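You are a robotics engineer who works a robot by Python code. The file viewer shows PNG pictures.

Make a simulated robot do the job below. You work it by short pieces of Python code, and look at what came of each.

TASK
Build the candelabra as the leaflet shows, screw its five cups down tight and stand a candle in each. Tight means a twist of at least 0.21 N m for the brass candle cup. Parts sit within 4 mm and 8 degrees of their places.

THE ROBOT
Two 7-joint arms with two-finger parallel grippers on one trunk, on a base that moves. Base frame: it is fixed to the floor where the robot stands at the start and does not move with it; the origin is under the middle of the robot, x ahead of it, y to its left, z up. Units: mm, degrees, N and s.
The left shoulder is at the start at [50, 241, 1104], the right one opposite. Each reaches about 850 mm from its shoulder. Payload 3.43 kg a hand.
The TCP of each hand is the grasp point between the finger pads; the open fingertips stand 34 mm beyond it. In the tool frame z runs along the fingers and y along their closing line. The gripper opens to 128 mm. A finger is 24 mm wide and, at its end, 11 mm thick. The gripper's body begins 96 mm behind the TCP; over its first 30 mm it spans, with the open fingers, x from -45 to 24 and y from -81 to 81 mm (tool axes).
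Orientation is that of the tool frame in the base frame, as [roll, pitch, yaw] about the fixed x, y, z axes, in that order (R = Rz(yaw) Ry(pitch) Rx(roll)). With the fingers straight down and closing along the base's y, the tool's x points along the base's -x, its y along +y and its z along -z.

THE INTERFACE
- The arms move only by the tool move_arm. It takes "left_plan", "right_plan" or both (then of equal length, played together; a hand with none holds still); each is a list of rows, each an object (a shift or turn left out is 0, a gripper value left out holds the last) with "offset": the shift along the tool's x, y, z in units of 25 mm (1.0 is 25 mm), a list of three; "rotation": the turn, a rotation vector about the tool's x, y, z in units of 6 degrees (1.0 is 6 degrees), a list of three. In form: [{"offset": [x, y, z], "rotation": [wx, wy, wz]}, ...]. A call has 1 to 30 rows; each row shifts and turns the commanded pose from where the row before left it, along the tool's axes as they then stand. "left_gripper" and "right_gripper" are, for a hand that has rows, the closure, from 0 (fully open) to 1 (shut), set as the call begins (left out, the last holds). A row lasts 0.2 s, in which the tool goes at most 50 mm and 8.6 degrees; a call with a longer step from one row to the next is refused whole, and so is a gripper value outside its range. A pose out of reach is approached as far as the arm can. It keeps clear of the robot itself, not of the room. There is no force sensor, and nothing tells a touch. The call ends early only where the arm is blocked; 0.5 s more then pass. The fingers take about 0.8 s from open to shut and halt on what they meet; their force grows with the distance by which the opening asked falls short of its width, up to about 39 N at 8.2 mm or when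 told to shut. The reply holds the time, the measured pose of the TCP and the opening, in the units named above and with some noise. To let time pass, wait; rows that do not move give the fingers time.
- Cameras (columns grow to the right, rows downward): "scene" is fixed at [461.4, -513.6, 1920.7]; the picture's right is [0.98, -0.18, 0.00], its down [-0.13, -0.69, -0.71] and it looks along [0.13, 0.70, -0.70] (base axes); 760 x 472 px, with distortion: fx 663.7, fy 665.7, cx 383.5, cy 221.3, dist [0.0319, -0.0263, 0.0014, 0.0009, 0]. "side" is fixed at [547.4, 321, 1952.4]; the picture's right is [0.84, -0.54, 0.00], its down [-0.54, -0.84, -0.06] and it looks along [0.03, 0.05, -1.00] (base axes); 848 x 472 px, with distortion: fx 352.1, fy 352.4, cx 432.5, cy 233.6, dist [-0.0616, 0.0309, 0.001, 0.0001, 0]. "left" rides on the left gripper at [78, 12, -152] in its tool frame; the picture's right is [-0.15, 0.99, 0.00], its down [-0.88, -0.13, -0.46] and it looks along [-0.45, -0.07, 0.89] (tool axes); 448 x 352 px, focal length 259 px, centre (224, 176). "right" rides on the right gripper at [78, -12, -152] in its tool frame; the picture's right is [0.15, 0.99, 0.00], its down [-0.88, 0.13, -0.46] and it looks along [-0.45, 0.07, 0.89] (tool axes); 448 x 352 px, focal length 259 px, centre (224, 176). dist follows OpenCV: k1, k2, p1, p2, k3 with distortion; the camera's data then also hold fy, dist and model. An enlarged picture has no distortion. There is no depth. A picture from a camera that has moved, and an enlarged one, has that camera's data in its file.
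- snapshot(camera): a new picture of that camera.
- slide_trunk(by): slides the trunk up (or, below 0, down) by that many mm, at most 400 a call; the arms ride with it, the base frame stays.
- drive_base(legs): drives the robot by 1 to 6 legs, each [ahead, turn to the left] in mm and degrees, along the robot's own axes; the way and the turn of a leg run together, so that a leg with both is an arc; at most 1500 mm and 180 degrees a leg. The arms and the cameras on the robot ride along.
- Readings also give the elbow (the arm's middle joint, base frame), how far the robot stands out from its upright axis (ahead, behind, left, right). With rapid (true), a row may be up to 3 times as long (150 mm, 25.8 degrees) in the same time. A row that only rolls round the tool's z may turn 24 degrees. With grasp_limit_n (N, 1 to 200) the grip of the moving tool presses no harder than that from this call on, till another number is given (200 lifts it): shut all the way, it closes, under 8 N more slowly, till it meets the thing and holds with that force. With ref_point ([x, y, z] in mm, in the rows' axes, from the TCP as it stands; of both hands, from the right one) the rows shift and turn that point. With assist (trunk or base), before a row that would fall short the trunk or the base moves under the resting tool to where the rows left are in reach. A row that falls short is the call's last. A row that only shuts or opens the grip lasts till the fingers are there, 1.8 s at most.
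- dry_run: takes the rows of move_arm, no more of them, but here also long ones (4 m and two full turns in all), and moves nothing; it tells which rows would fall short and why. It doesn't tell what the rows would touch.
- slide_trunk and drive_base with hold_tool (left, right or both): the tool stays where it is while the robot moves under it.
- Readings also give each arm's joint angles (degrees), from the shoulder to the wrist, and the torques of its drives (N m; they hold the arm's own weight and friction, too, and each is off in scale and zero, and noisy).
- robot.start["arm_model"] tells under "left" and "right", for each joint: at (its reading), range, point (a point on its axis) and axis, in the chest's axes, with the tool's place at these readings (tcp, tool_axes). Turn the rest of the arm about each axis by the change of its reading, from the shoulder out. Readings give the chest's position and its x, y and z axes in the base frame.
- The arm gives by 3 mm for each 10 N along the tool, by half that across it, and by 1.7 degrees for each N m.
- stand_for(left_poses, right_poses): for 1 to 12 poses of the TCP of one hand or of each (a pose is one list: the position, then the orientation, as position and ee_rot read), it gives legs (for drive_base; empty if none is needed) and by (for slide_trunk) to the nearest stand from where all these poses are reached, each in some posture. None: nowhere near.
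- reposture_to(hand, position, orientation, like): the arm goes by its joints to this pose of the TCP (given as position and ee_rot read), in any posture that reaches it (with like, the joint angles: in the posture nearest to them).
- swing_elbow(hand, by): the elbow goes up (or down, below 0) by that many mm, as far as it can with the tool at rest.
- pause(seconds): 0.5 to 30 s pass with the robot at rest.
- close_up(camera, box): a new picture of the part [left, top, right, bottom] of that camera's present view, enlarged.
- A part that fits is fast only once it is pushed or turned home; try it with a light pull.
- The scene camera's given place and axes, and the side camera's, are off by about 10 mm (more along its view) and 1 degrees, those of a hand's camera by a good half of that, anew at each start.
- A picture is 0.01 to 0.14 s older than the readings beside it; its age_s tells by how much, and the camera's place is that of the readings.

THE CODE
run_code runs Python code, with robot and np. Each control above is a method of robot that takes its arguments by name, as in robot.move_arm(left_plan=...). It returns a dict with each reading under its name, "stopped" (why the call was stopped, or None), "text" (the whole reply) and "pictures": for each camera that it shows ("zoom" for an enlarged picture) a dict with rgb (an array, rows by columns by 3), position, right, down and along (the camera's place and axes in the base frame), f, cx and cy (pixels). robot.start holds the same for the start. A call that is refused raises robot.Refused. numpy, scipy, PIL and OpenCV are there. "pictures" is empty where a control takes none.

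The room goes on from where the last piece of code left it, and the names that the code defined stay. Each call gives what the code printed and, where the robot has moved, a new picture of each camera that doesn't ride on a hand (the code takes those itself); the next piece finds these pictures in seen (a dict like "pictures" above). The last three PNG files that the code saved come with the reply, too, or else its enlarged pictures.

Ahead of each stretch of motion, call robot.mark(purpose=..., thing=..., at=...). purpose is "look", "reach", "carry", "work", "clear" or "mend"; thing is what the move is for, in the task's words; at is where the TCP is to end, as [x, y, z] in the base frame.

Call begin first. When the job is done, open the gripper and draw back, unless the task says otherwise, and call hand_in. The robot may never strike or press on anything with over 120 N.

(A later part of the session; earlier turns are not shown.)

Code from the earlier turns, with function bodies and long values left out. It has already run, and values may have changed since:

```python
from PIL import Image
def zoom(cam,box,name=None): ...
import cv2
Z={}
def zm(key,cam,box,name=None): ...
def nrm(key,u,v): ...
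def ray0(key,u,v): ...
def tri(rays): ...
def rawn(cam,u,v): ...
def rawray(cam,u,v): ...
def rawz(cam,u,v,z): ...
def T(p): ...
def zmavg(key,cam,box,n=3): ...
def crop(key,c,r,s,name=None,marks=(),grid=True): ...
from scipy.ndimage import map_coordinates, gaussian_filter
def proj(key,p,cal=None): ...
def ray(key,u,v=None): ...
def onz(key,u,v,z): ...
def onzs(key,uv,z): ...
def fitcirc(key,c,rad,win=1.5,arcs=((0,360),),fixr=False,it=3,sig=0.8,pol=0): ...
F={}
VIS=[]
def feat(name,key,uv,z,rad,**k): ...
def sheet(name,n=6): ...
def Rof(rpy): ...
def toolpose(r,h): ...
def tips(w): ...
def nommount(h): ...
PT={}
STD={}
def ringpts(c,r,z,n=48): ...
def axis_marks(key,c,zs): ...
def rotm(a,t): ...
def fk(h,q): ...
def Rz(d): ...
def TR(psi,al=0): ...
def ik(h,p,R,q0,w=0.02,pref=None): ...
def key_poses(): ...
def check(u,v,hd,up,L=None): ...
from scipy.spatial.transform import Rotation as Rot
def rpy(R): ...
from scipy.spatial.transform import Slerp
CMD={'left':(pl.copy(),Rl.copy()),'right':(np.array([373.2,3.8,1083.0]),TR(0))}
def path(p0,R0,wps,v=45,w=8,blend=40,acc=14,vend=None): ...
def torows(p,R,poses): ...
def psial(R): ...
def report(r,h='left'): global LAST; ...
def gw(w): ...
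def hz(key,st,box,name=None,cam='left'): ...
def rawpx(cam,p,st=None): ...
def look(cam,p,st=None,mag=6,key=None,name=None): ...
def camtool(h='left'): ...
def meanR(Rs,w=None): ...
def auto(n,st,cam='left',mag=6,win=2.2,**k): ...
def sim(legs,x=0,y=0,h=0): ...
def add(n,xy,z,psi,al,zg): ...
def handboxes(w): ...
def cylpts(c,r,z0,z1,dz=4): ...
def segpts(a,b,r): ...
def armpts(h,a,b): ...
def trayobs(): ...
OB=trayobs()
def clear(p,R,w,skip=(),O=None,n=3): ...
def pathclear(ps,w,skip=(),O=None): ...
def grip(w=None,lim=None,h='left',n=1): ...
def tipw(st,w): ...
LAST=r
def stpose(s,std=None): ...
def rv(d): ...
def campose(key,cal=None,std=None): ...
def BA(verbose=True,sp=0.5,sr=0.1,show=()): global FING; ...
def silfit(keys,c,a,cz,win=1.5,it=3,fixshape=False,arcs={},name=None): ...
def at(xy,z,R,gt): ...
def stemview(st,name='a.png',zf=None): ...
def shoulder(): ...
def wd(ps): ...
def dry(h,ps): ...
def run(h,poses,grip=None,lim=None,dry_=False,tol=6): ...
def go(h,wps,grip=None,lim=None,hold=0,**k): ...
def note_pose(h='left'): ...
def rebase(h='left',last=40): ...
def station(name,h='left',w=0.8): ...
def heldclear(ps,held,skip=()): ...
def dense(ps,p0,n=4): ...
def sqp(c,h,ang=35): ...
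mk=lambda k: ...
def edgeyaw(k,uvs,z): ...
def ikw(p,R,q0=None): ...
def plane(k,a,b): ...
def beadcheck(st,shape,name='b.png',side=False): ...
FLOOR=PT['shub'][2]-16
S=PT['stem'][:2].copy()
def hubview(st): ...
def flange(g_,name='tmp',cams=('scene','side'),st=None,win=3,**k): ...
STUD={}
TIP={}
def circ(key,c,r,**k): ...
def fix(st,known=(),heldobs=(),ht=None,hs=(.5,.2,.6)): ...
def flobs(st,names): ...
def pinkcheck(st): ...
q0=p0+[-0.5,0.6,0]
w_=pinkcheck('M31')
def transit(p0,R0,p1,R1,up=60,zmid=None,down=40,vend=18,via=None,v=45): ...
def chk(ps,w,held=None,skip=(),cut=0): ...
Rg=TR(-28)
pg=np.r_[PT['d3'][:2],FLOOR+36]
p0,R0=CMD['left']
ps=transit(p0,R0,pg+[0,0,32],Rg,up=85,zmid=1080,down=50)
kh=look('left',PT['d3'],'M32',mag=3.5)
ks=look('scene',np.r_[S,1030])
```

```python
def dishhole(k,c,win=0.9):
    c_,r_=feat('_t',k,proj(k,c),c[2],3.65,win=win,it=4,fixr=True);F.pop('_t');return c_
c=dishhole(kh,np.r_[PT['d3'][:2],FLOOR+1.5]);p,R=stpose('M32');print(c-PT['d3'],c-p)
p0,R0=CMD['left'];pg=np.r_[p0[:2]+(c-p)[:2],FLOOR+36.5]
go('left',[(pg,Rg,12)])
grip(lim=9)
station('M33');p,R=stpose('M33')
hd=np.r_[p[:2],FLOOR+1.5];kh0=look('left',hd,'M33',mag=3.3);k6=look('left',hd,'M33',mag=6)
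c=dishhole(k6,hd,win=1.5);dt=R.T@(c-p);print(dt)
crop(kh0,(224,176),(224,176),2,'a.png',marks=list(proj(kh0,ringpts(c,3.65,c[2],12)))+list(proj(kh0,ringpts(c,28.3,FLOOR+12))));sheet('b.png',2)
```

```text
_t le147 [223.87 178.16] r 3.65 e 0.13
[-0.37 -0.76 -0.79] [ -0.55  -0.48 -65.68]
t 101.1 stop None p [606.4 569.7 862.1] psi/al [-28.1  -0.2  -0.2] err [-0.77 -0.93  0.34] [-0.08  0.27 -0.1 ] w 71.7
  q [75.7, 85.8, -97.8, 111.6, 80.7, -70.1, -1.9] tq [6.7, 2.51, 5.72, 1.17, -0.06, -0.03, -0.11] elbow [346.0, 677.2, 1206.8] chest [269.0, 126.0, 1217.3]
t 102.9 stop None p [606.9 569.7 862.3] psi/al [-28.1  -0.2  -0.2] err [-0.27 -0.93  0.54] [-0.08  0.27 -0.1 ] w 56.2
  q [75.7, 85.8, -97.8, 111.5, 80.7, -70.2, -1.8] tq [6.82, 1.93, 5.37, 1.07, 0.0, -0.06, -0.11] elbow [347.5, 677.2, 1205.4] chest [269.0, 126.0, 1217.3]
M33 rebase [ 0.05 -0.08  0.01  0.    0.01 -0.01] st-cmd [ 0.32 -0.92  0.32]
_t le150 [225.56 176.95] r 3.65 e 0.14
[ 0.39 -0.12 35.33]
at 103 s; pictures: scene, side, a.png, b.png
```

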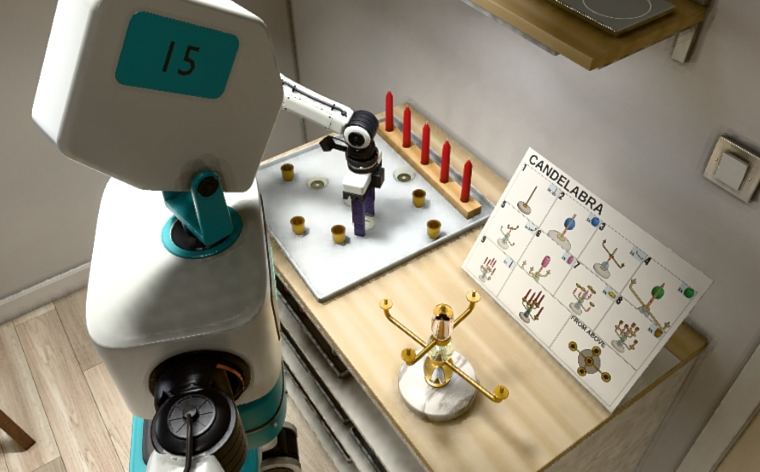

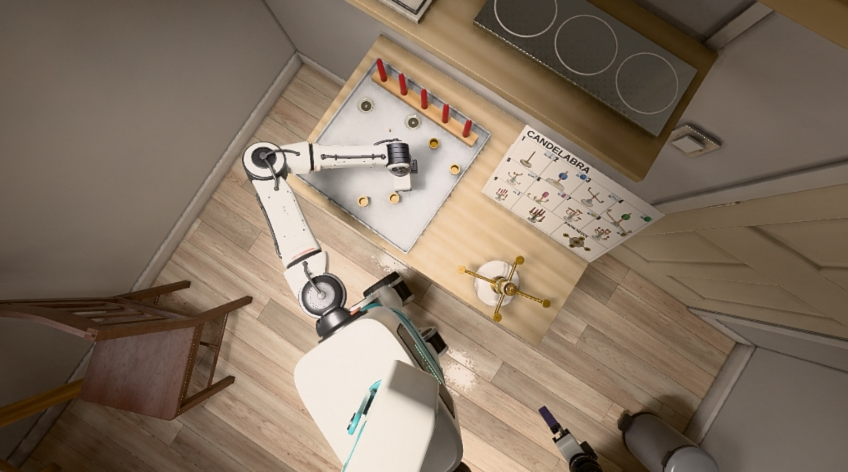

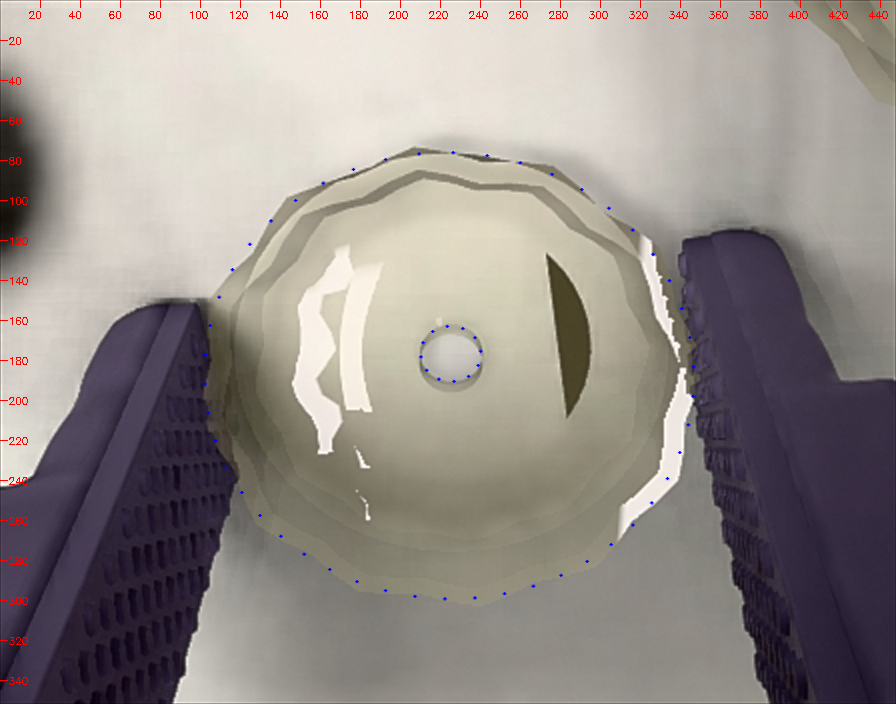

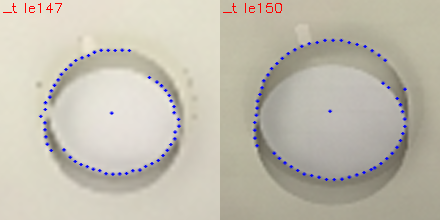

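```python
def gradimg(k,sig=0.8):
    im=gaussian_filter(Z[k]['rgb'].astype(float),(sig,sig,0));gy,gx=np.gradient(im,axis=(0,1));return gx,gy
def ringscore(k,G,c,rings,up=np.array([0,0,1.]),cap=12):
    s=0
    for r,dz,*arc in rings:
        a=np.radians(np.arange(*(arc[0] if arc else (0,360)),5.));e=np.stack([np.cos(a),np.sin(a),0*a],1)
        uv=proj(k,c+up*dz+e*r);tn=proj(k,c+up*dz+e*r+0.05*np.stack([-np.sin(a),np.cos(a),0*a],1))-uv;tn/=np.linalg.norm(tn,axis=1)[:,None]
        g=np.stack([map_coordinates(G[0][...,j],[uv[:,1],uv[:,0]],order=1)*tn[:,1]-map_coordinates(G[1][...,j],[uv[:,1],uv[:,0]],order=1)*tn[:,0] for j in range(3)],1)
        s+=np.sqrt(np.minimum(np.linalg.norm(g,axis=1),cap*3)).sum()
    return s
def ringsearch(k,c,rings,span=2.0,label=''):
    G=gradimg(k);c=np.array(c,float)
    for sp,stp in((span,0.2),(0.25,0.05)):
        g=np.arange(-sp,sp+1e-6,stp);sc=np.array([[ringscore(k,G,c+[x,y,0],rings) for y in g] for x in g]);i,j=np.unravel_index(sc.argmax(),sc.shape);c=c+[g[i],g[j],0]
    m=[x for r,dz,*_ in rings for x in proj(k,ringpts(c,r,c[2]+dz,24))];p=proj(k,c);rr=int(np.abs(np.array(m)-p).max()*1.35)+4
    im=cv2.resize(crop(k,p.round(),(rr,rr),110/rr,marks=m,grid=False),(220,220));cv2.putText(im,label+' '+k,(3,12),0,0.45,(255,0,0),1);VIS.append(im)
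    return c
DH=[(3.65,0),(3.65,3.1)]
c=ringsearch(k6,np.r_[p[:2],FLOOR],DH,label='dish');dt=R.T@(c-p);print(dt)
OB.pop('d3');held=(cylpts(c,29,FLOOR,FLOOR+12)-p)@R
Rp=TR(-55);tgt=STUD['LR']+[0,0,14];p0,R0=CMD['left']
ph=at(tgt,tgt[2]+3.5,Rp,dt)
wps=[(p0+[0,0,100],R0),(np.array([660,300,1125.]),TR(-40)),(np.r_[ph[:2],1135],Rp),(ph+[0,0,25],Rp),(ph,Rp,10)]
ps=path(p0,R0,wps,blend=60);ps+=[ps[-1]];chk(ps,57,held,cut=3)
robot.mark(purpose='carry',thing='drip dish',at=(ph-[0,0,17]).tolist())
run('left',ps)
def dishview(st,tgt,name='a.png'):
    station(st);p,R=stpose(st);c=p+R@dt
    kh=look('left',c-[0,0,4],st,mag=6);ks=look('scene',c)
    mk=lambda k:list(proj(k,ringpts(c,3.65,c[2],12)))+[(*x,(255,0,0)) for x in proj(k,ringpts(tgt,2,tgt[2],8))]+[(*x,(255,0,0)) for x in proj(k,ringpts(tgt,12,tgt[2]-14,24))]
    Image.fromarray(np.hstack([crop(kh,(224,176),(117,117),3,marks=mk(kh)),crop(ks,(380,236),(117,117),3,marks=mk(ks))])).save(name);print('pred',c-tgt);return kh,ks,c
kh,ks,c=dishview('M34',tgt);sheet('b.png',2)
```

```text
[-0.27 -0.25 36.83]
24 rows (332, 561) [(16.2, 'cup3', 'fing'), (19.7, 'd2', 'fing'), (24.0, 'long', 'fing'), (34.4, 'stem', 'fing')] [(28.2, 'd2'), (29.8, 'cup3'), (31.4, 'long'), (32.8, 'stem')] every row is in reach
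t 107.9 stop None p [ 746.    25.8 1004.4] psi/al [-55.1  -0.1  -0.2] err [-0.29 -0.6  -1.59] [-0.03  0.22 -0.1 ] w 56.2
  q [93.6, -10.9, -91.3, 58.3, 94.1, -90.2, 12.8] tq [14.36, -0.53, 5.15, -0.11, -0.04, 0.02, -0.06] elbow [613.5, 297.3, 1238.2] chest [268.7, 125.9, 1221.2]
M34 rebase [-0.07 -0.1  -0.14  0.01  0.   -0.01] st-cmd [-0.09 -0.38 -1.05]
pred [-0.23 -0.48  2.3 ]
at 108 s; pictures: scene, side, a.png, b.png
```

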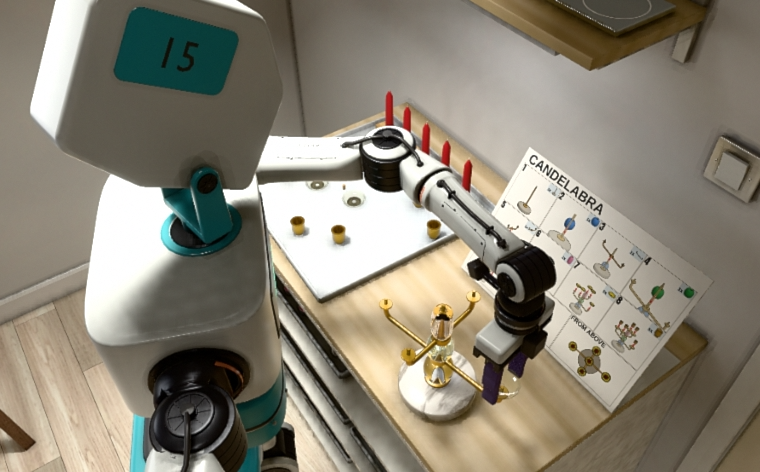

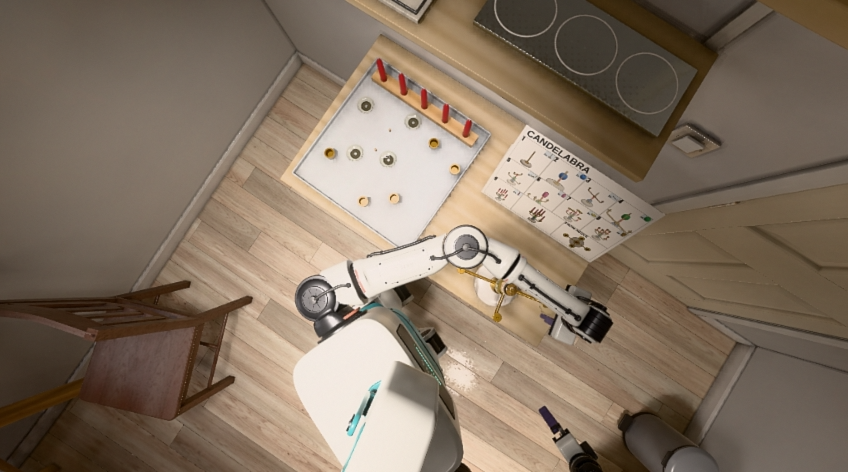

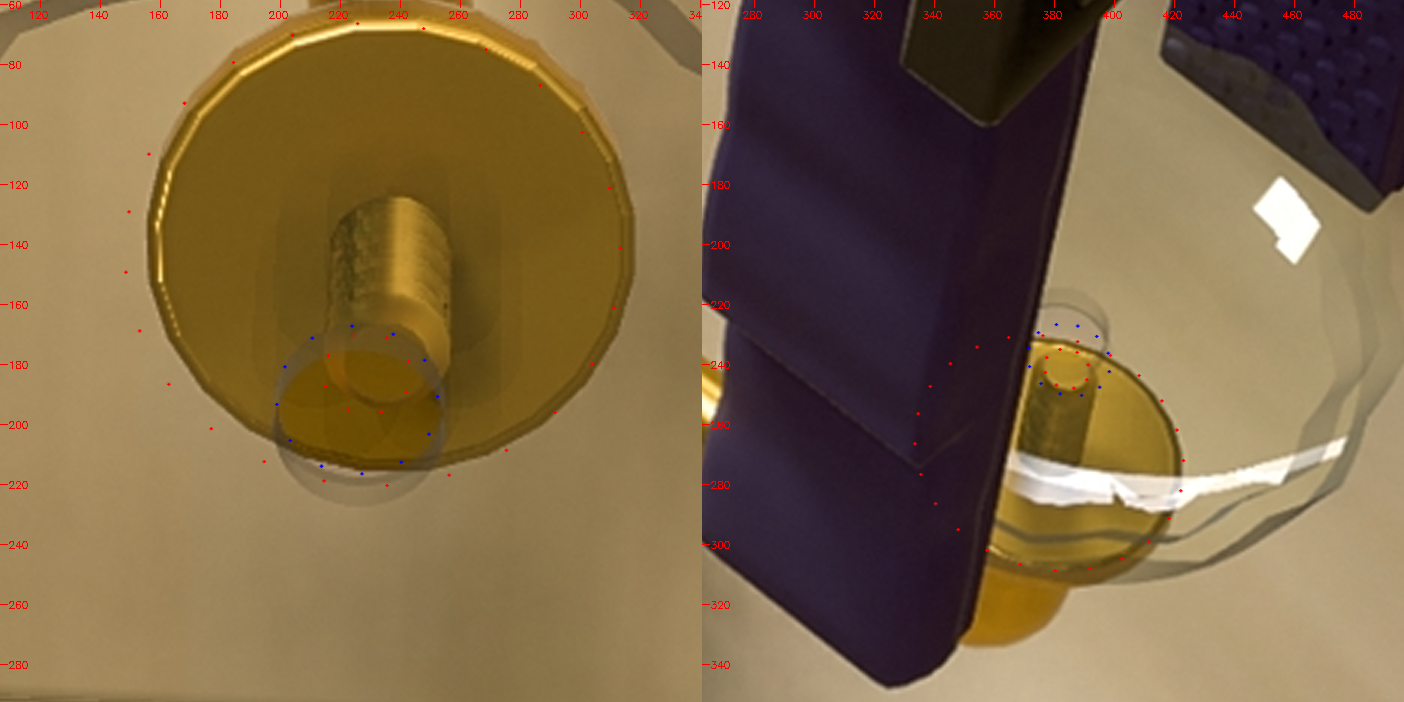

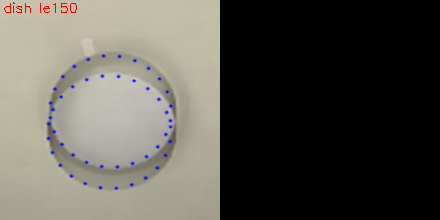

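```python
SR=[(2.0,0),(11.5,-14),(12,-14.5)]
def dishfix(st,kh,ks,tgt,rings=SR,scene=True):
    p,R=stpose(st);c=p+R@dt
    t=ringsearch(kh,tgt,rings,span=2.6,label='stud');h=ringsearch(kh,c,DH,span=0.8,label='hole')
    ho=[(kh,proj(kh,h),.1)]
    if scene:
        h2=ringsearch(ks,c,DH,span=2.4,label='hole');ho.append((ks,proj(ks,h2),.3))
    t2=ringsearch(ks,tgt,rings,span=1.2,label='stud');print('stud in scene',t2-tgt)
    w_,t_=fix(st,[(kh,proj(kh,t),tgt,.1)],ho,dt,hs=(.3,.3,.4));off=w_-tgt;print('offset',off,'tool',t_);sheet('b.png',4);return off
off=dishfix('M34',kh,ks,tgt)
```

```text
stud in scene [0.1 0.1 0. ]
fix [-0.63 -0.79 -0.51 -0.01  0.   -0.  ] res [[0.02, 0.01], [-0.06, -0.01], [0.26, -0.12]]
offset [-0.6  -1.14  1.67] tool [-0.31  0.04 36.95]
at 108 s; pictures: b.png
```

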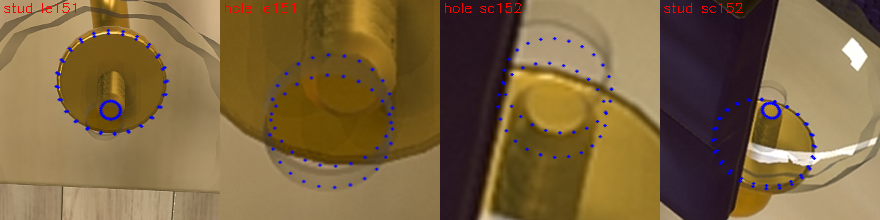

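```python
def dishfix(st,kh,ks,tgt,spx=None,rings=SR):
    STD[st]=np.zeros(6);p,R=stpose(st);c=p+R@dt;hp=proj(kh,c)
    t=ringsearch(kh,tgt,rings,span=2.6,label='stud')
    ho=[(kh,hp,.1)]+([(ks,np.array(spx),.3)] if spx is not None else [])
    w_,t_=fix(st,[(kh,proj(kh,t),tgt,.1)],ho,dt,hs=(.3,.3,.4));off=w_-tgt;print('offset',off,'tool',t_);return off
off=dishfix('M34',kh,ks,tgt,(384.3,234.2));VIS.clear()
p0,R0=CMD['left'];q0=p0-np.r_[off[:2],0]
go('left',[(q0+[0,0,-1],R0,3),(q0+[0,0,-off[2]-6],R0,3.5)],blend=0.5)
kh,ks,c=dishview('M35',tgt)
```

```text
fix [-0.91  0.02  1.59 -0.    0.01  0.  ] res [[-0.06, -0.02], [0.04, 0.02], [-0.56, 0.25]]
offset [-1.14 -0.39  4.08] tool [-0.22 -0.2  36.64]
t 108.9 stop None p [747.7  27.8 996.2] psi/al [-55.1  -0.1  -0.2] err [0.34 1.11 0.43] [-0.04  0.22 -0.09] w 56.2
  q [92.6, -10.8, -91.8, 58.3, 93.5, -89.4, 12.7] tq [14.47, -0.65, 5.27, -0.46, -0.02, -0.08, -0.12] elbow [616.4, 297.9, 1233.3] chest [268.6, 125.9, 1221.2]
M35 rebase [-0.01 -0.07  0.1  -0.01  0.01  0.  ] st-cmd [-0.03 -0.13  0.47]
pred [ 0.96  0.04 -6.15]
at 109 s; pictures: scene, side, a.png
```

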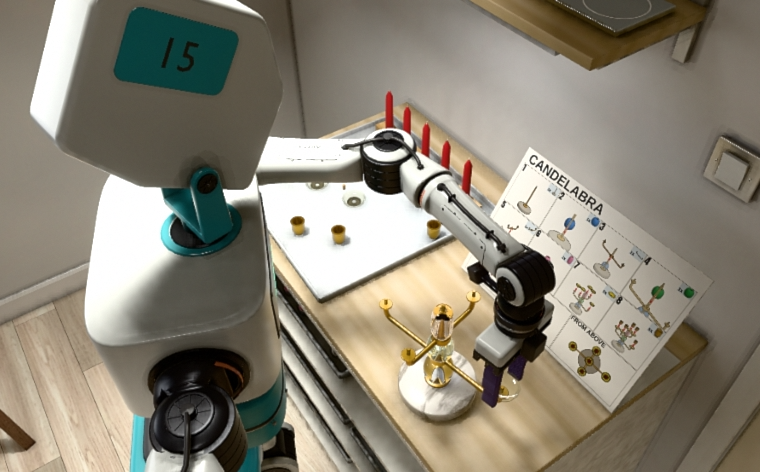

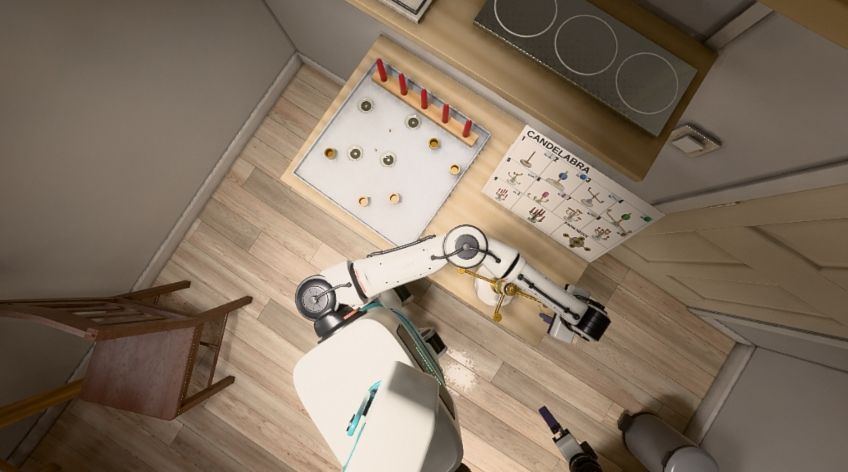

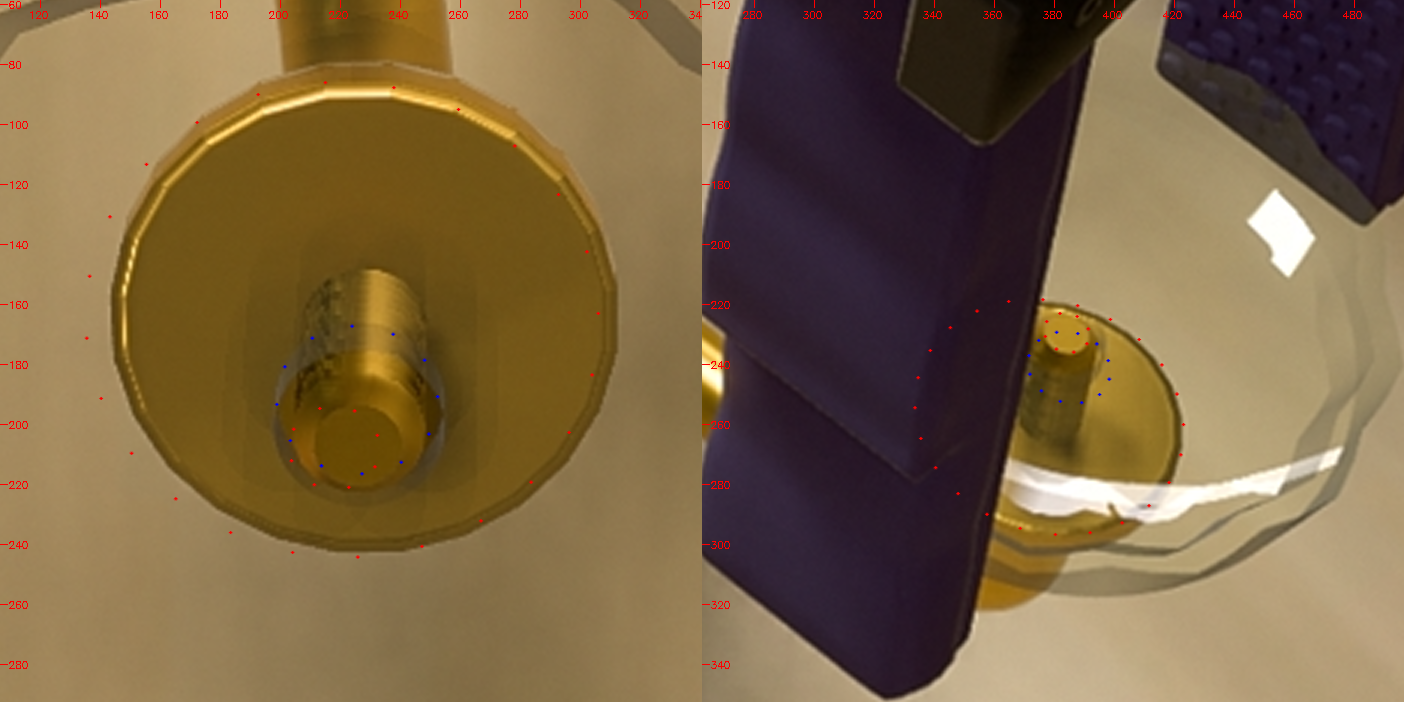

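```python
p0,R0=CMD['left'];go('left',[(p0+[0,0,-7.8],R0,4)])
def dishobs(n,top): OB['dish'+n]=cylpts(top,29,top[2]+5,top[2]+12)
dishobs('LR',STUD['LR'])
def to_dish(n,psi,al=0,up=130,zmid=None,via=None,rel=72,thing='drip dish'):
    global Rg,pg,kh,cur
    cur=n;Rg=TR(psi,al);ex=12*np.sin(np.radians(al));pg=at(PT[n],FLOOR+2.5+ex,Rg,np.array([10*np.tan(np.radians(al))*0,0,34.]));print(clear(pg,Rg,72,[n]))
    p0,R0=CMD['left']
    ps=transit(p0,R0,pg+[0,0,32],Rg,up=up,zmid=zmid,down=50,via=via);chk(ps,72)
    return ps
ps=to_dish('d2',-28,up=140,zmid=1120,via=(650,290))
```

```text
t 109.8 stop None p [747.5  26.8 988. ] psi/al [-55.1  -0.1  -0.2] err [ 0.15  0.18 -0.07] [-0.03  0.21 -0.09] w 56.2
  q [91.7, -10.8, -92.2, 58.3, 92.9, -88.8, 12.7] tq [14.61, -0.35, 5.09, 0.14, -0.04, -0.04, -0.06] elbow [616.8, 298.8, 1229.9] chest [268.5, 125.9, 1221.2]
[(23.1, 'peg1', 'fing'), (43.8, 'peg2', 'fing'), (65.1, 'cup3', 'fing')]
23 rows (328, 557) [(5.9, 'dishLR', 'fing'), (22.7, 'long', 'fing'), (23.7, 'd2', 'fing'), (28.1, 'stem', 'fing')]  every row is in reach
at 110 s; pictures: scene, side
```

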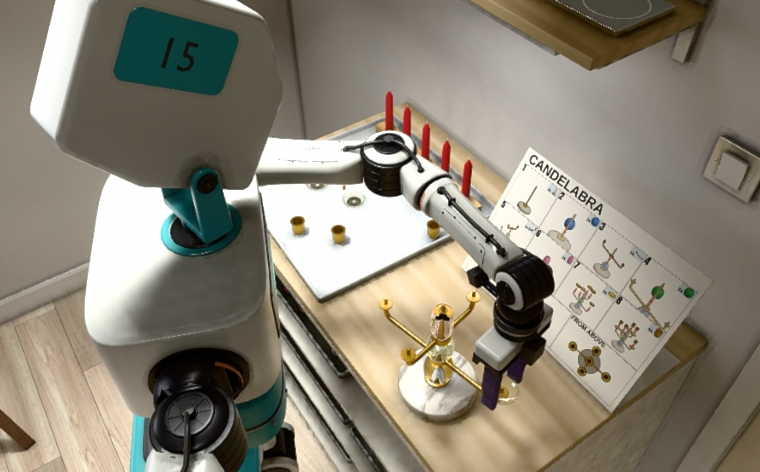

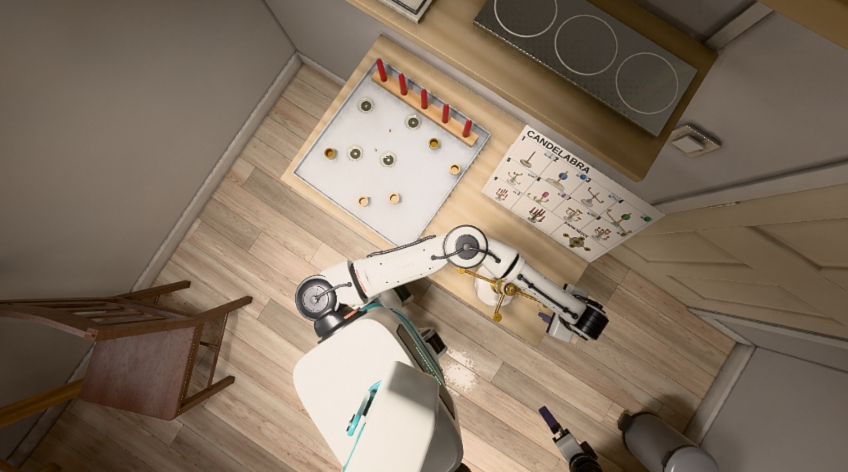

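```python
nst=[35]
def newst():
    nst[0]+=1;s='M%d'%nst[0];station(s);return s
def go_to_dish(ps,rel=72,thing='drip dish'):
    global c_pre
    robot.mark(purpose='clear',thing=thing,at=(CMD['left'][0]+[0,0,100]).tolist())
    grip(rel)
    robot.mark(purpose='reach',thing='drip dish',at=pg.tolist())
    run('left',ps)
    st=newst();p,R=stpose(st);g_=np.r_[PT[cur][:2],FLOOR]
    kh=look('left',g_,st,mag=3.5);k6=look('left',g_,st,mag=6)
    c=ringsearch(k6,g_,DH,span=2.4);VIS.clear();print('dish found at',c-g_);c_pre=c-p
    a=crop(kh,(224,176),(224,176),2,marks=list(proj(kh,ringpts(c,3.65,FLOOR,12)))+list(proj(kh,ringpts(c,28.3,FLOOR+12))))
    ks=look('scene',np.r_[S,1000],mag=3.3);b=cv2.resize(Z[ks]['rgb'],None,fx=704/473,fy=704/473)[:704]
    Image.fromarray(np.hstack([a[:b.shape[0]],b])).save('a.png')
go_to_dish(ps)
```

```text
t 110.5 stop None p [747.4  26.8 988. ] psi/al [-55.1  -0.1  -0.2] err [ 0.05  0.18 -0.07] [-0.03  0.21 -0.09] w 72.1
  q [91.7, -10.8, -92.2, 58.3, 92.8, -88.8, 12.7] tq [14.58, -0.47, 5.25, -0.16, -0.01, -0.07, -0.1] elbow [616.8, 298.8, 1229.9] chest [268.5, 125.9, 1221.2]
t 115.6 stop None p [596.7 655.3 893.4] psi/al [-28.1  -0.2   0.1] err [ 1.26  0.68 -0.36] [ 0.18  0.13 -0.1 ] w 72.1
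  q [81.4, 93.2, -97.0, 103.0, 86.7, -74.9, -19.1] tq [5.57, 1.49, 5.89, 0.04, -0.01, 0.03, -0.12] elbow [306.5, 678.2, 1209.5] chest [269.2, 126.2, 1212.0]
M36 rebase [ 0.13  0.01 -0.08 -0.01  0.   -0.01] st-cmd [ 0.8   0.81 -0.25]
dish found at [-0.45  0.05  0.  ]
at 116 s; pictures: scene, side
```

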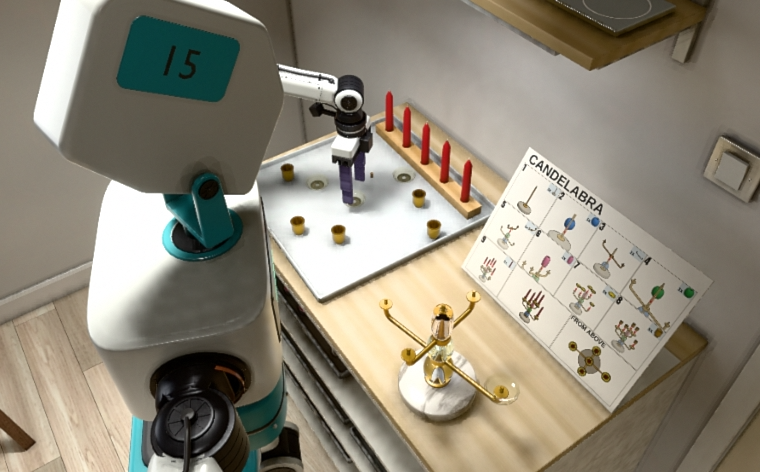

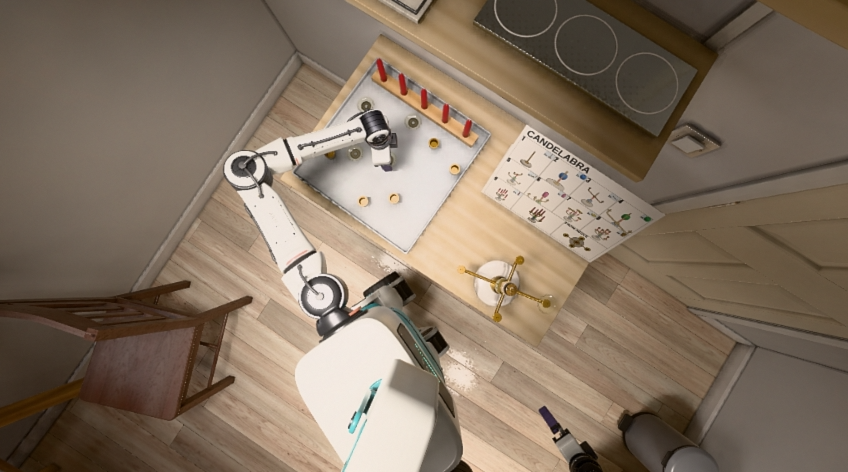

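View /workdir/runs/start0/a.png

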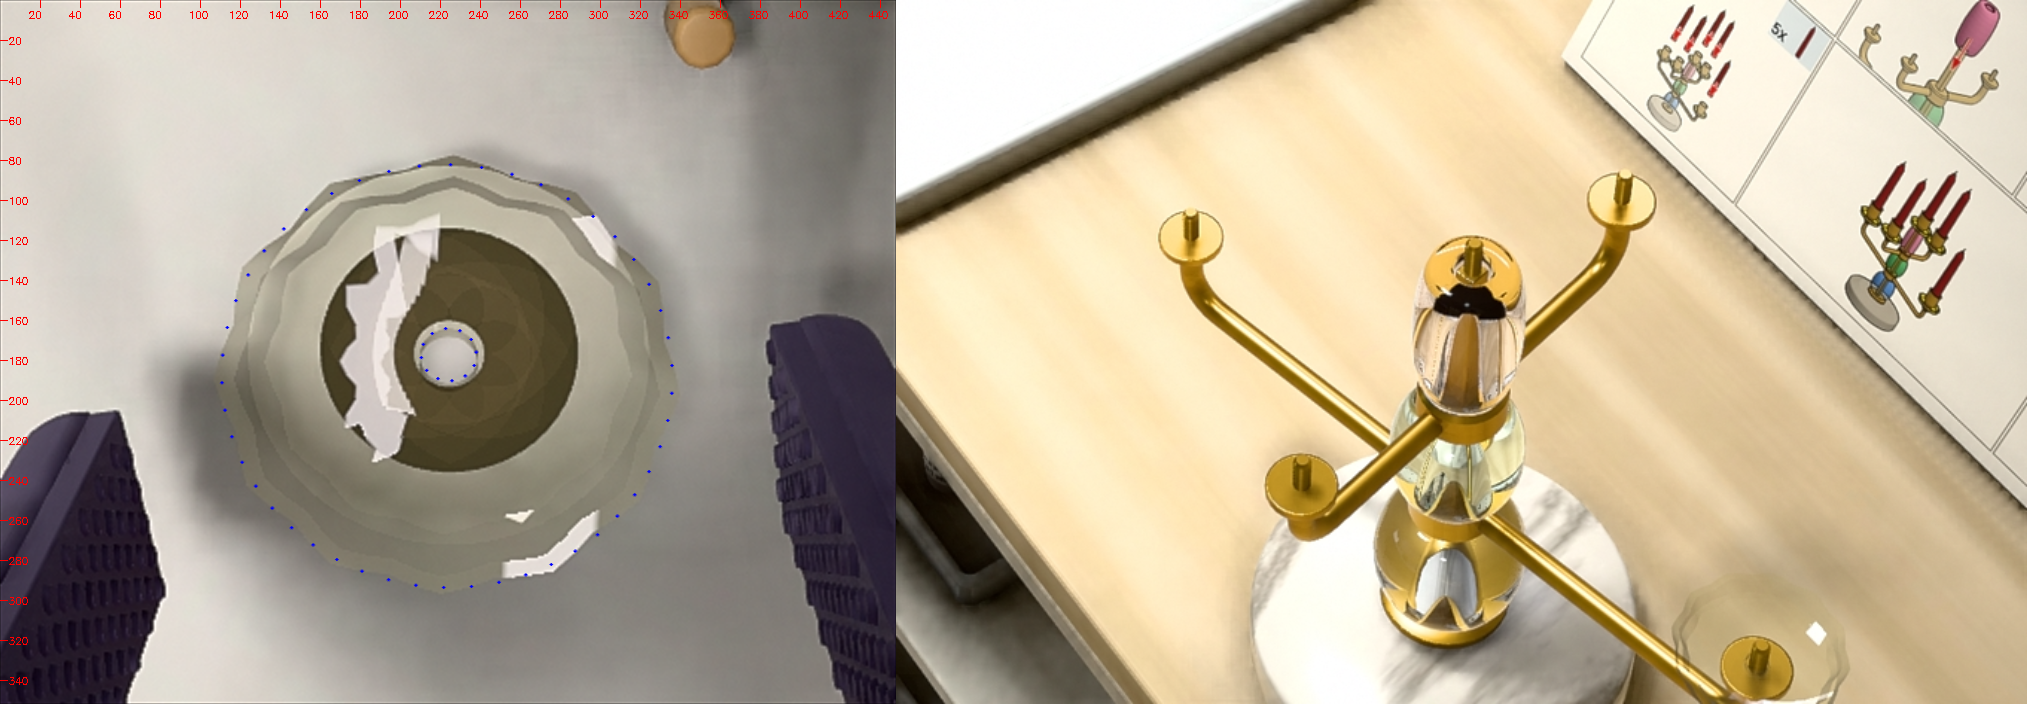

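```python
def grasp_dish():
    global dt,held
    p0,R0=CMD['left'];q=np.r_[p0[:2]+c_pre[:2]-(PT[cur][:2]-pg[:2]),pg[2]]
    go('left',[(q,Rg,12)]);grip(lim=9)
    st=newst();p,R=stpose(st);hd=np.r_[p[:2]+PT[cur][:2]-pg[:2],FLOOR];k6=look('left',hd,st,mag=6)
    c=ringsearch(k6,hd,DH,span=1.6,label='held');dt=R.T@(c-p);print('dt',dt,'w',LAST['left_width'])
    assert 52<LAST['left_width']<59
    OB.pop(cur);held=(cylpts(c,29,FLOOR,FLOOR+12)-p)@R
def carry_dish(n,tgt,psi=-55,al=0,zover=None,via=None,lift=100,pull=(0,0)):
    global kh,ks,stn
    Rp=TR(psi,al);p0,R0=CMD['left'];ph=at(tgt,tgt[2]+3.5,Rp,dt)
    zo=zover or ph[2]+55;m=np.r_[(p0[:2]+ph[:2])/2 if via is None else via,zo-10]
    wps=[(p0+[*pull,lift],R0),(m,Slerp([0,1],Rot.from_matrix([R0,Rp]))(0.6).as_matrix()),(np.r_[ph[:2],zo],Rp),(ph+[0,0,20],Rp),(ph,Rp,10)]
    ps=path(p0,R0,wps,blend=60);ps+=[ps[-1]];chk(ps,57,held,cut=3)
    d=dense(ps,CMD['left']);assert pathclear(d,57)[0][0]>5 and heldclear(d[:-14],held)[0][0]>5
    robot.mark(purpose='carry',thing='drip dish',at=(ph-[0,0,17]).tolist())
    run('left',ps);nst[0]+=1;stn='M%d'%nst[0]
    kh,ks,c=dishview(stn,tgt);print('hole px',proj(kh,c),proj(ks,c));off=dishfix(stn,kh,ks,tgt);sheet('b.png',2);return off
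grasp_dish()
tgt=TIP['SF'].copy();tgt[:2]=(TIP['SF'][:2]+STUD['SF'][:2])/2
off=carry_dish('SF',tgt)
```

```text
t 117.0 stop None p [595.2 654.4 861.3] psi/al [-28.1  -0.2   0.1] err [ 1.01  0.54 -0.46] [ 0.18  0.13 -0.1 ] w 72.1
  q [78.1, 91.8, -99.4, 101.5, 85.7, -69.2, -18.7] tq [6.17, 1.74, 5.97, 0.09, 0.07, -0.13, -0.11] elbow [316.2, 678.7, 1207.2] chest [269.2, 126.2, 1212.0]
t 118.8 stop None p [595.3 654.5 861.3] psi/al [-28.1  -0.2   0.1] err [ 1.11  0.64 -0.46] [ 0.18  0.13 -0.1 ] w 55.3
  q [78.1, 91.8, -99.4, 101.5, 85.7, -69.2, -18.8] tq [5.91, 1.96, 5.99, 0.29, 0.04, -0.1, -0.07] elbow [316.2, 678.7, 1207.2] chest [269.2, 126.2, 1212.0]
M37 rebase [ 0.13  0.01  0.07  0.01  0.02 -0.01] st-cmd [0.58 0.38 0.01]
dt [-1.02 -0.21 36.58] w 55.3
21 rows (362, 481) [(21.6, 'pink', 'fing'), (22.5, 'peg1', 'fing'), (23.9, 'short', 'fing'), (32.7, 'stem', 'fing')] [(22.0, 'peg1'), (30.3, 'short'), (34.4, 'pink'), (48.1, 'stem')] every row is in reach
t 123.2 stop None p [ 737.6  180.4 1063.8] psi/al [-54.9  -0.   -0.2] err [-0.63  0.35 -1.55] [-0.11  0.16  0.1 ] w 55.3
  q [97.7, 17.6, -85.2, 86.4, 97.1, -97.5, 13.5] tq [14.53, -0.26, 6.14, -0.11, 0.0, -0.01, -0.08] elbow [613.0, 450.6, 1259.6] chest [268.6, 126.9, 1216.0]
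M38 rebase [ 0.04 -0.02 -0.17  0.01  0.02 -0.  ] st-cmd [-0.36 -0.16 -0.92]
pred [-0.38 -0.23  2.41]
hole px [226.61 191.74] [382.86 240.73]
fix [-0.77  0.64 -0.38  0.01  0.01 -0.  ] res [[-0.0, -0.01], [-0.0, 0.0]]
offset [-1.15  0.41  2.03] tool [-1.02 -0.21 36.58]
at 123 s; pictures: scene, side, a.png, b.png
```

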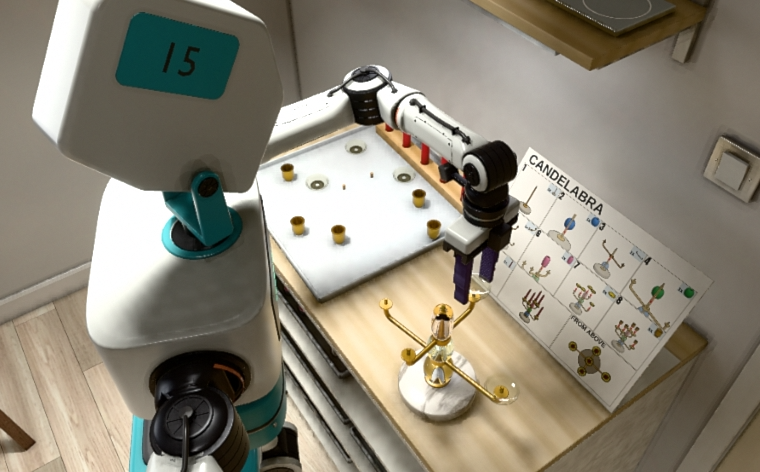

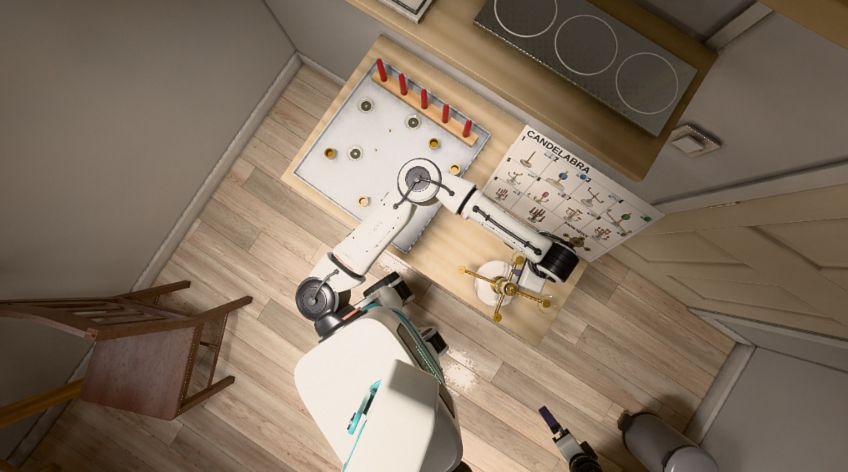

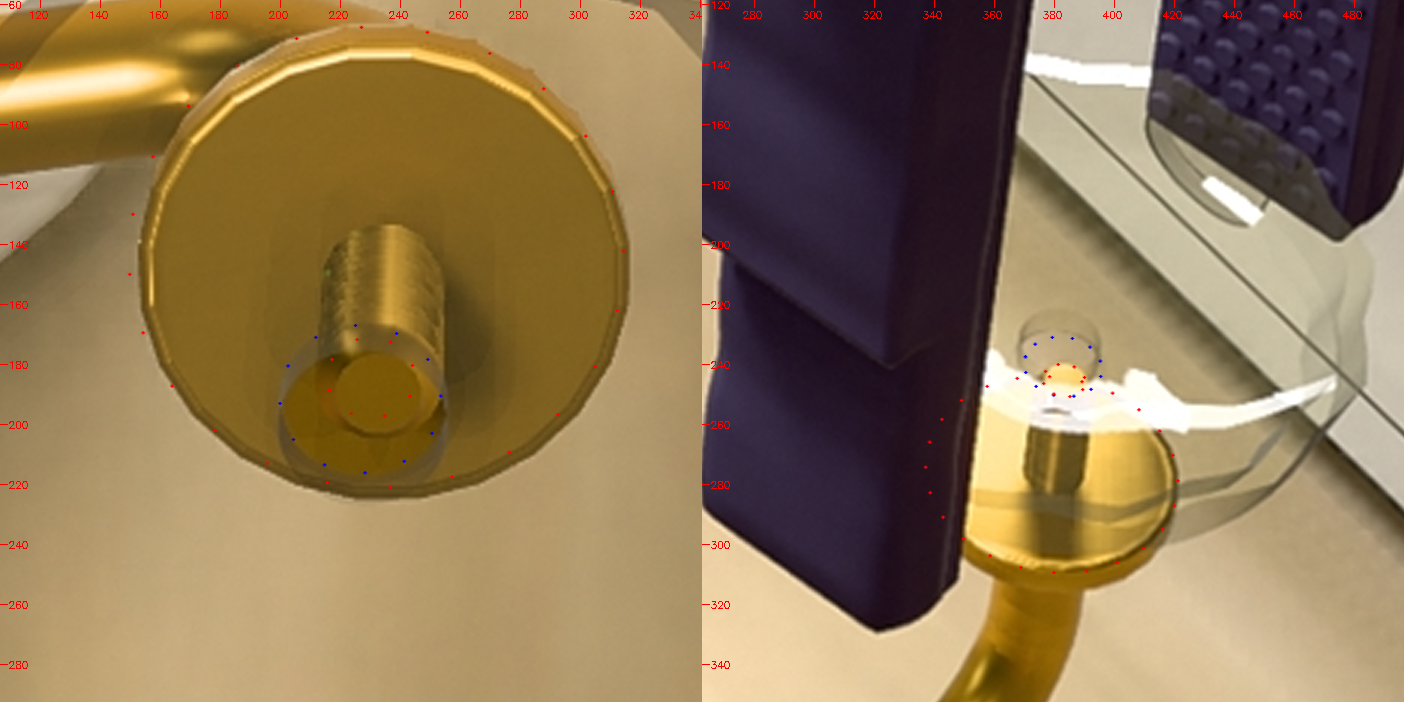

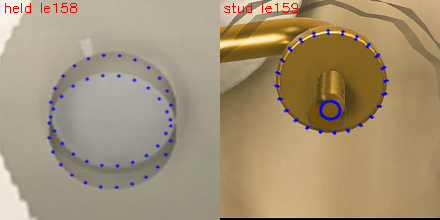

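```python
def lower_dish(off,depth=13.6):
    global kh,ks,stn
    p0,R0=CMD['left'];q0=p0-np.r_[off[:2],0]
    go('left',[(q0+[0,0,-0.8],R0,3),(q0+[0,0,-off[2]-4],R0,3),(q0+[0,0,-off[2]-depth],R0,5)],blend=0.5)
    nst[0]+=1;stn='M%d'%nst[0];kh,ks,c=dishview(stn,tgt)
off=dishfix(stn,kh,ks,tgt,(381.8,238.8));VIS.clear()
lower_dish(off)
dishobs('SF',STUD['SF'])
ps=to_dish('d1',-10,up=70,zmid=1080)
```

```text
fix [-0.76  0.73 -0.12  0.01  0.01 -0.  ] res [[-0.05, -0.04], [0.04, 0.03], [-0.62, 0.13]]
offset [-1.11  0.52  2.34] tool [-1.03 -0.17 36.53]
t 124.6 stop None p [ 739.4  179.5 1049.6] psi/al [-54.9  -0.   -0.2] err [ 0.03 -0.01  0.36] [-0.12  0.14  0.1 ] w 55.3
  q [96.3, 17.7, -85.9, 86.6, 95.8, -96.3, 13.3] tq [14.36, -0.79, 5.98, -0.66, -0.06, 0.02, -0.13] elbow [610.5, 451.1, 1247.7] chest [268.6, 127.0, 1216.0]
M39 rebase [ 0.07 -0.   -0.04 -0.    0.02 -0.  ] st-cmd [-0.06  0.18  0.16]
pred [  1.06  -0.44 -12.5 ]
[(44.6, 'cup1', 'fing'), (54.0, 'peg1', 'fing'), (73.5, 'rim', 'fing')]
21 rows (333, 477) [(6.2, 'dishSF', 'fing'), (12.1, 'pink', 'fing'), (23.3, 'short', 'fing'), (23.8, 'd1', 'fing')]  every row is in reach
at 125 s; pictures: scene, side, a.png
```

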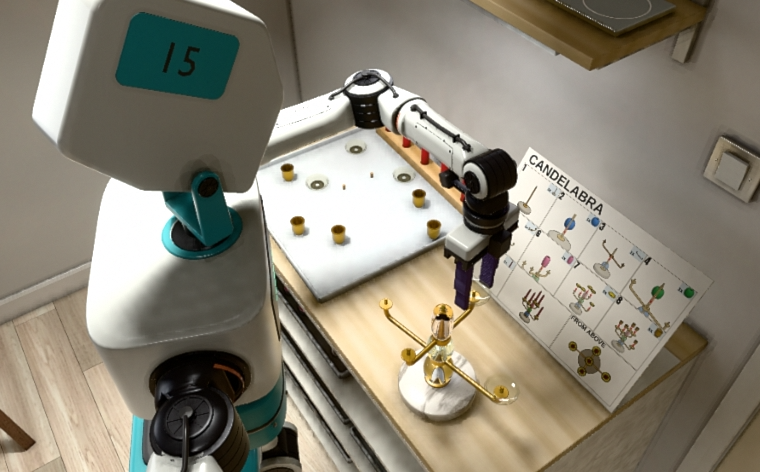

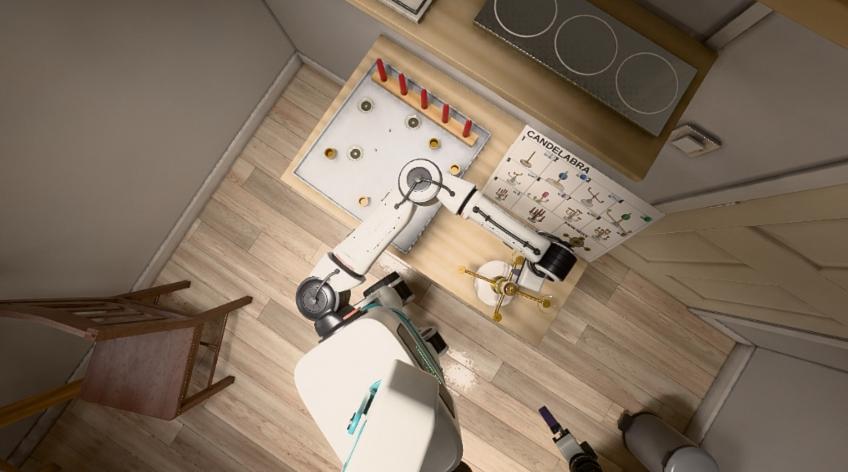

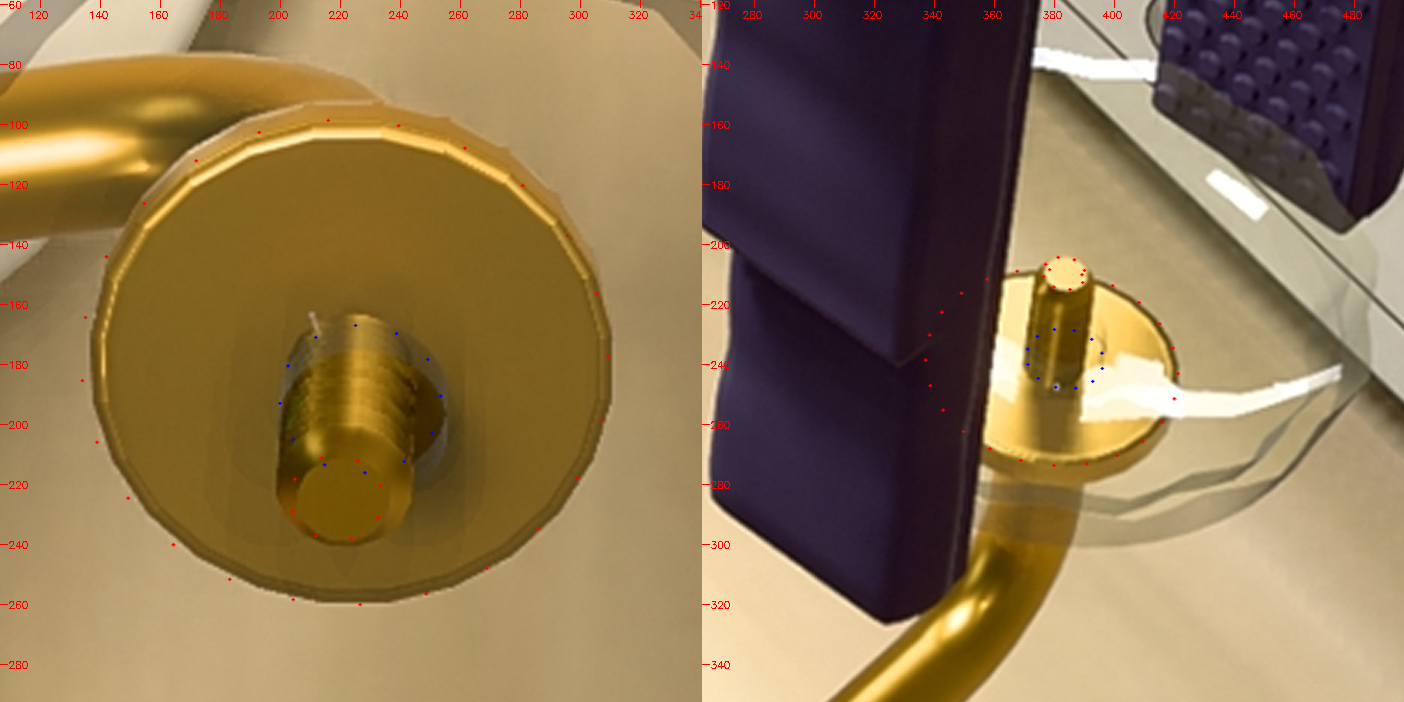

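```python
def go_to_dish(ps,rel=72,thing='drip dish'):
    global c_pre
    robot.mark(purpose='clear',thing=thing,at=(CMD['left'][0]+[0,0,70]).tolist())
    grip(rel)
    robot.mark(purpose='reach',thing='drip dish',at=pg.tolist())
    run('left',ps)
    st=newst();p,R=stpose(st);g_=np.r_[PT[cur][:2],FLOOR]
    kh=look('left',g_,st,mag=3.5);k6=look('left',g_,st,mag=6)
    c=ringsearch(k6,g_,DH,span=2.4);VIS.clear();print('dish found at',c-g_);c_pre=c-p
    a=crop(kh,(224,176),(224,176),1.5,marks=list(proj(kh,ringpts(c,3.65,FLOOR,12)))+list(proj(kh,ringpts(c,28.3,FLOOR+12))))
    ks=look('scene',np.r_[S,980],mag=3.3);b=cv2.resize(Z[ks]['rgb'],(848,528))
    Image.fromarray(np.hstack([a,b])).save('a.png')
go_to_dish(ps)
```

```text
t 125.3 stop None p [ 738.6  180.  1049.4] psi/al [-54.9  -0.   -0.2] err [-0.84  0.5   0.21] [-0.12  0.13  0.1 ] w 72.3
  q [97.9, 17.7, -87.3, 86.6, 97.4, -95.4, 13.3] tq [13.96, -0.92, 6.16, -0.53, -0.01, -0.05, -0.09] elbow [611.1, 451.2, 1250.7] chest [268.7, 126.2, 1212.7]
t 130.0 stop None p [514.4 729.8 894.2] psi/al [-10.   -0.1  -0.2] err [-1.26 -1.3   0.44] [-0.18  0.13  0.  ] w 72.3
  q [86.3, 107.5, -101.8, 100.2, 88.5, -74.9, -18.5] tq [3.32, 0.66, 6.19, 0.38, -0.06, -0.14, -0.05] elbow [234.9, 669.7, 1210.0] chest [268.4, 127.2, 1208.8]
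M40 rebase [ 0.09 -0.12 -0.1  -0.01  0.01 -0.01] st-cmd [-0.19 -1.35  0.31]
dish found at [ 0.75 -0.9   0.  ]
at 130 s; pictures: scene, side, a.png
```

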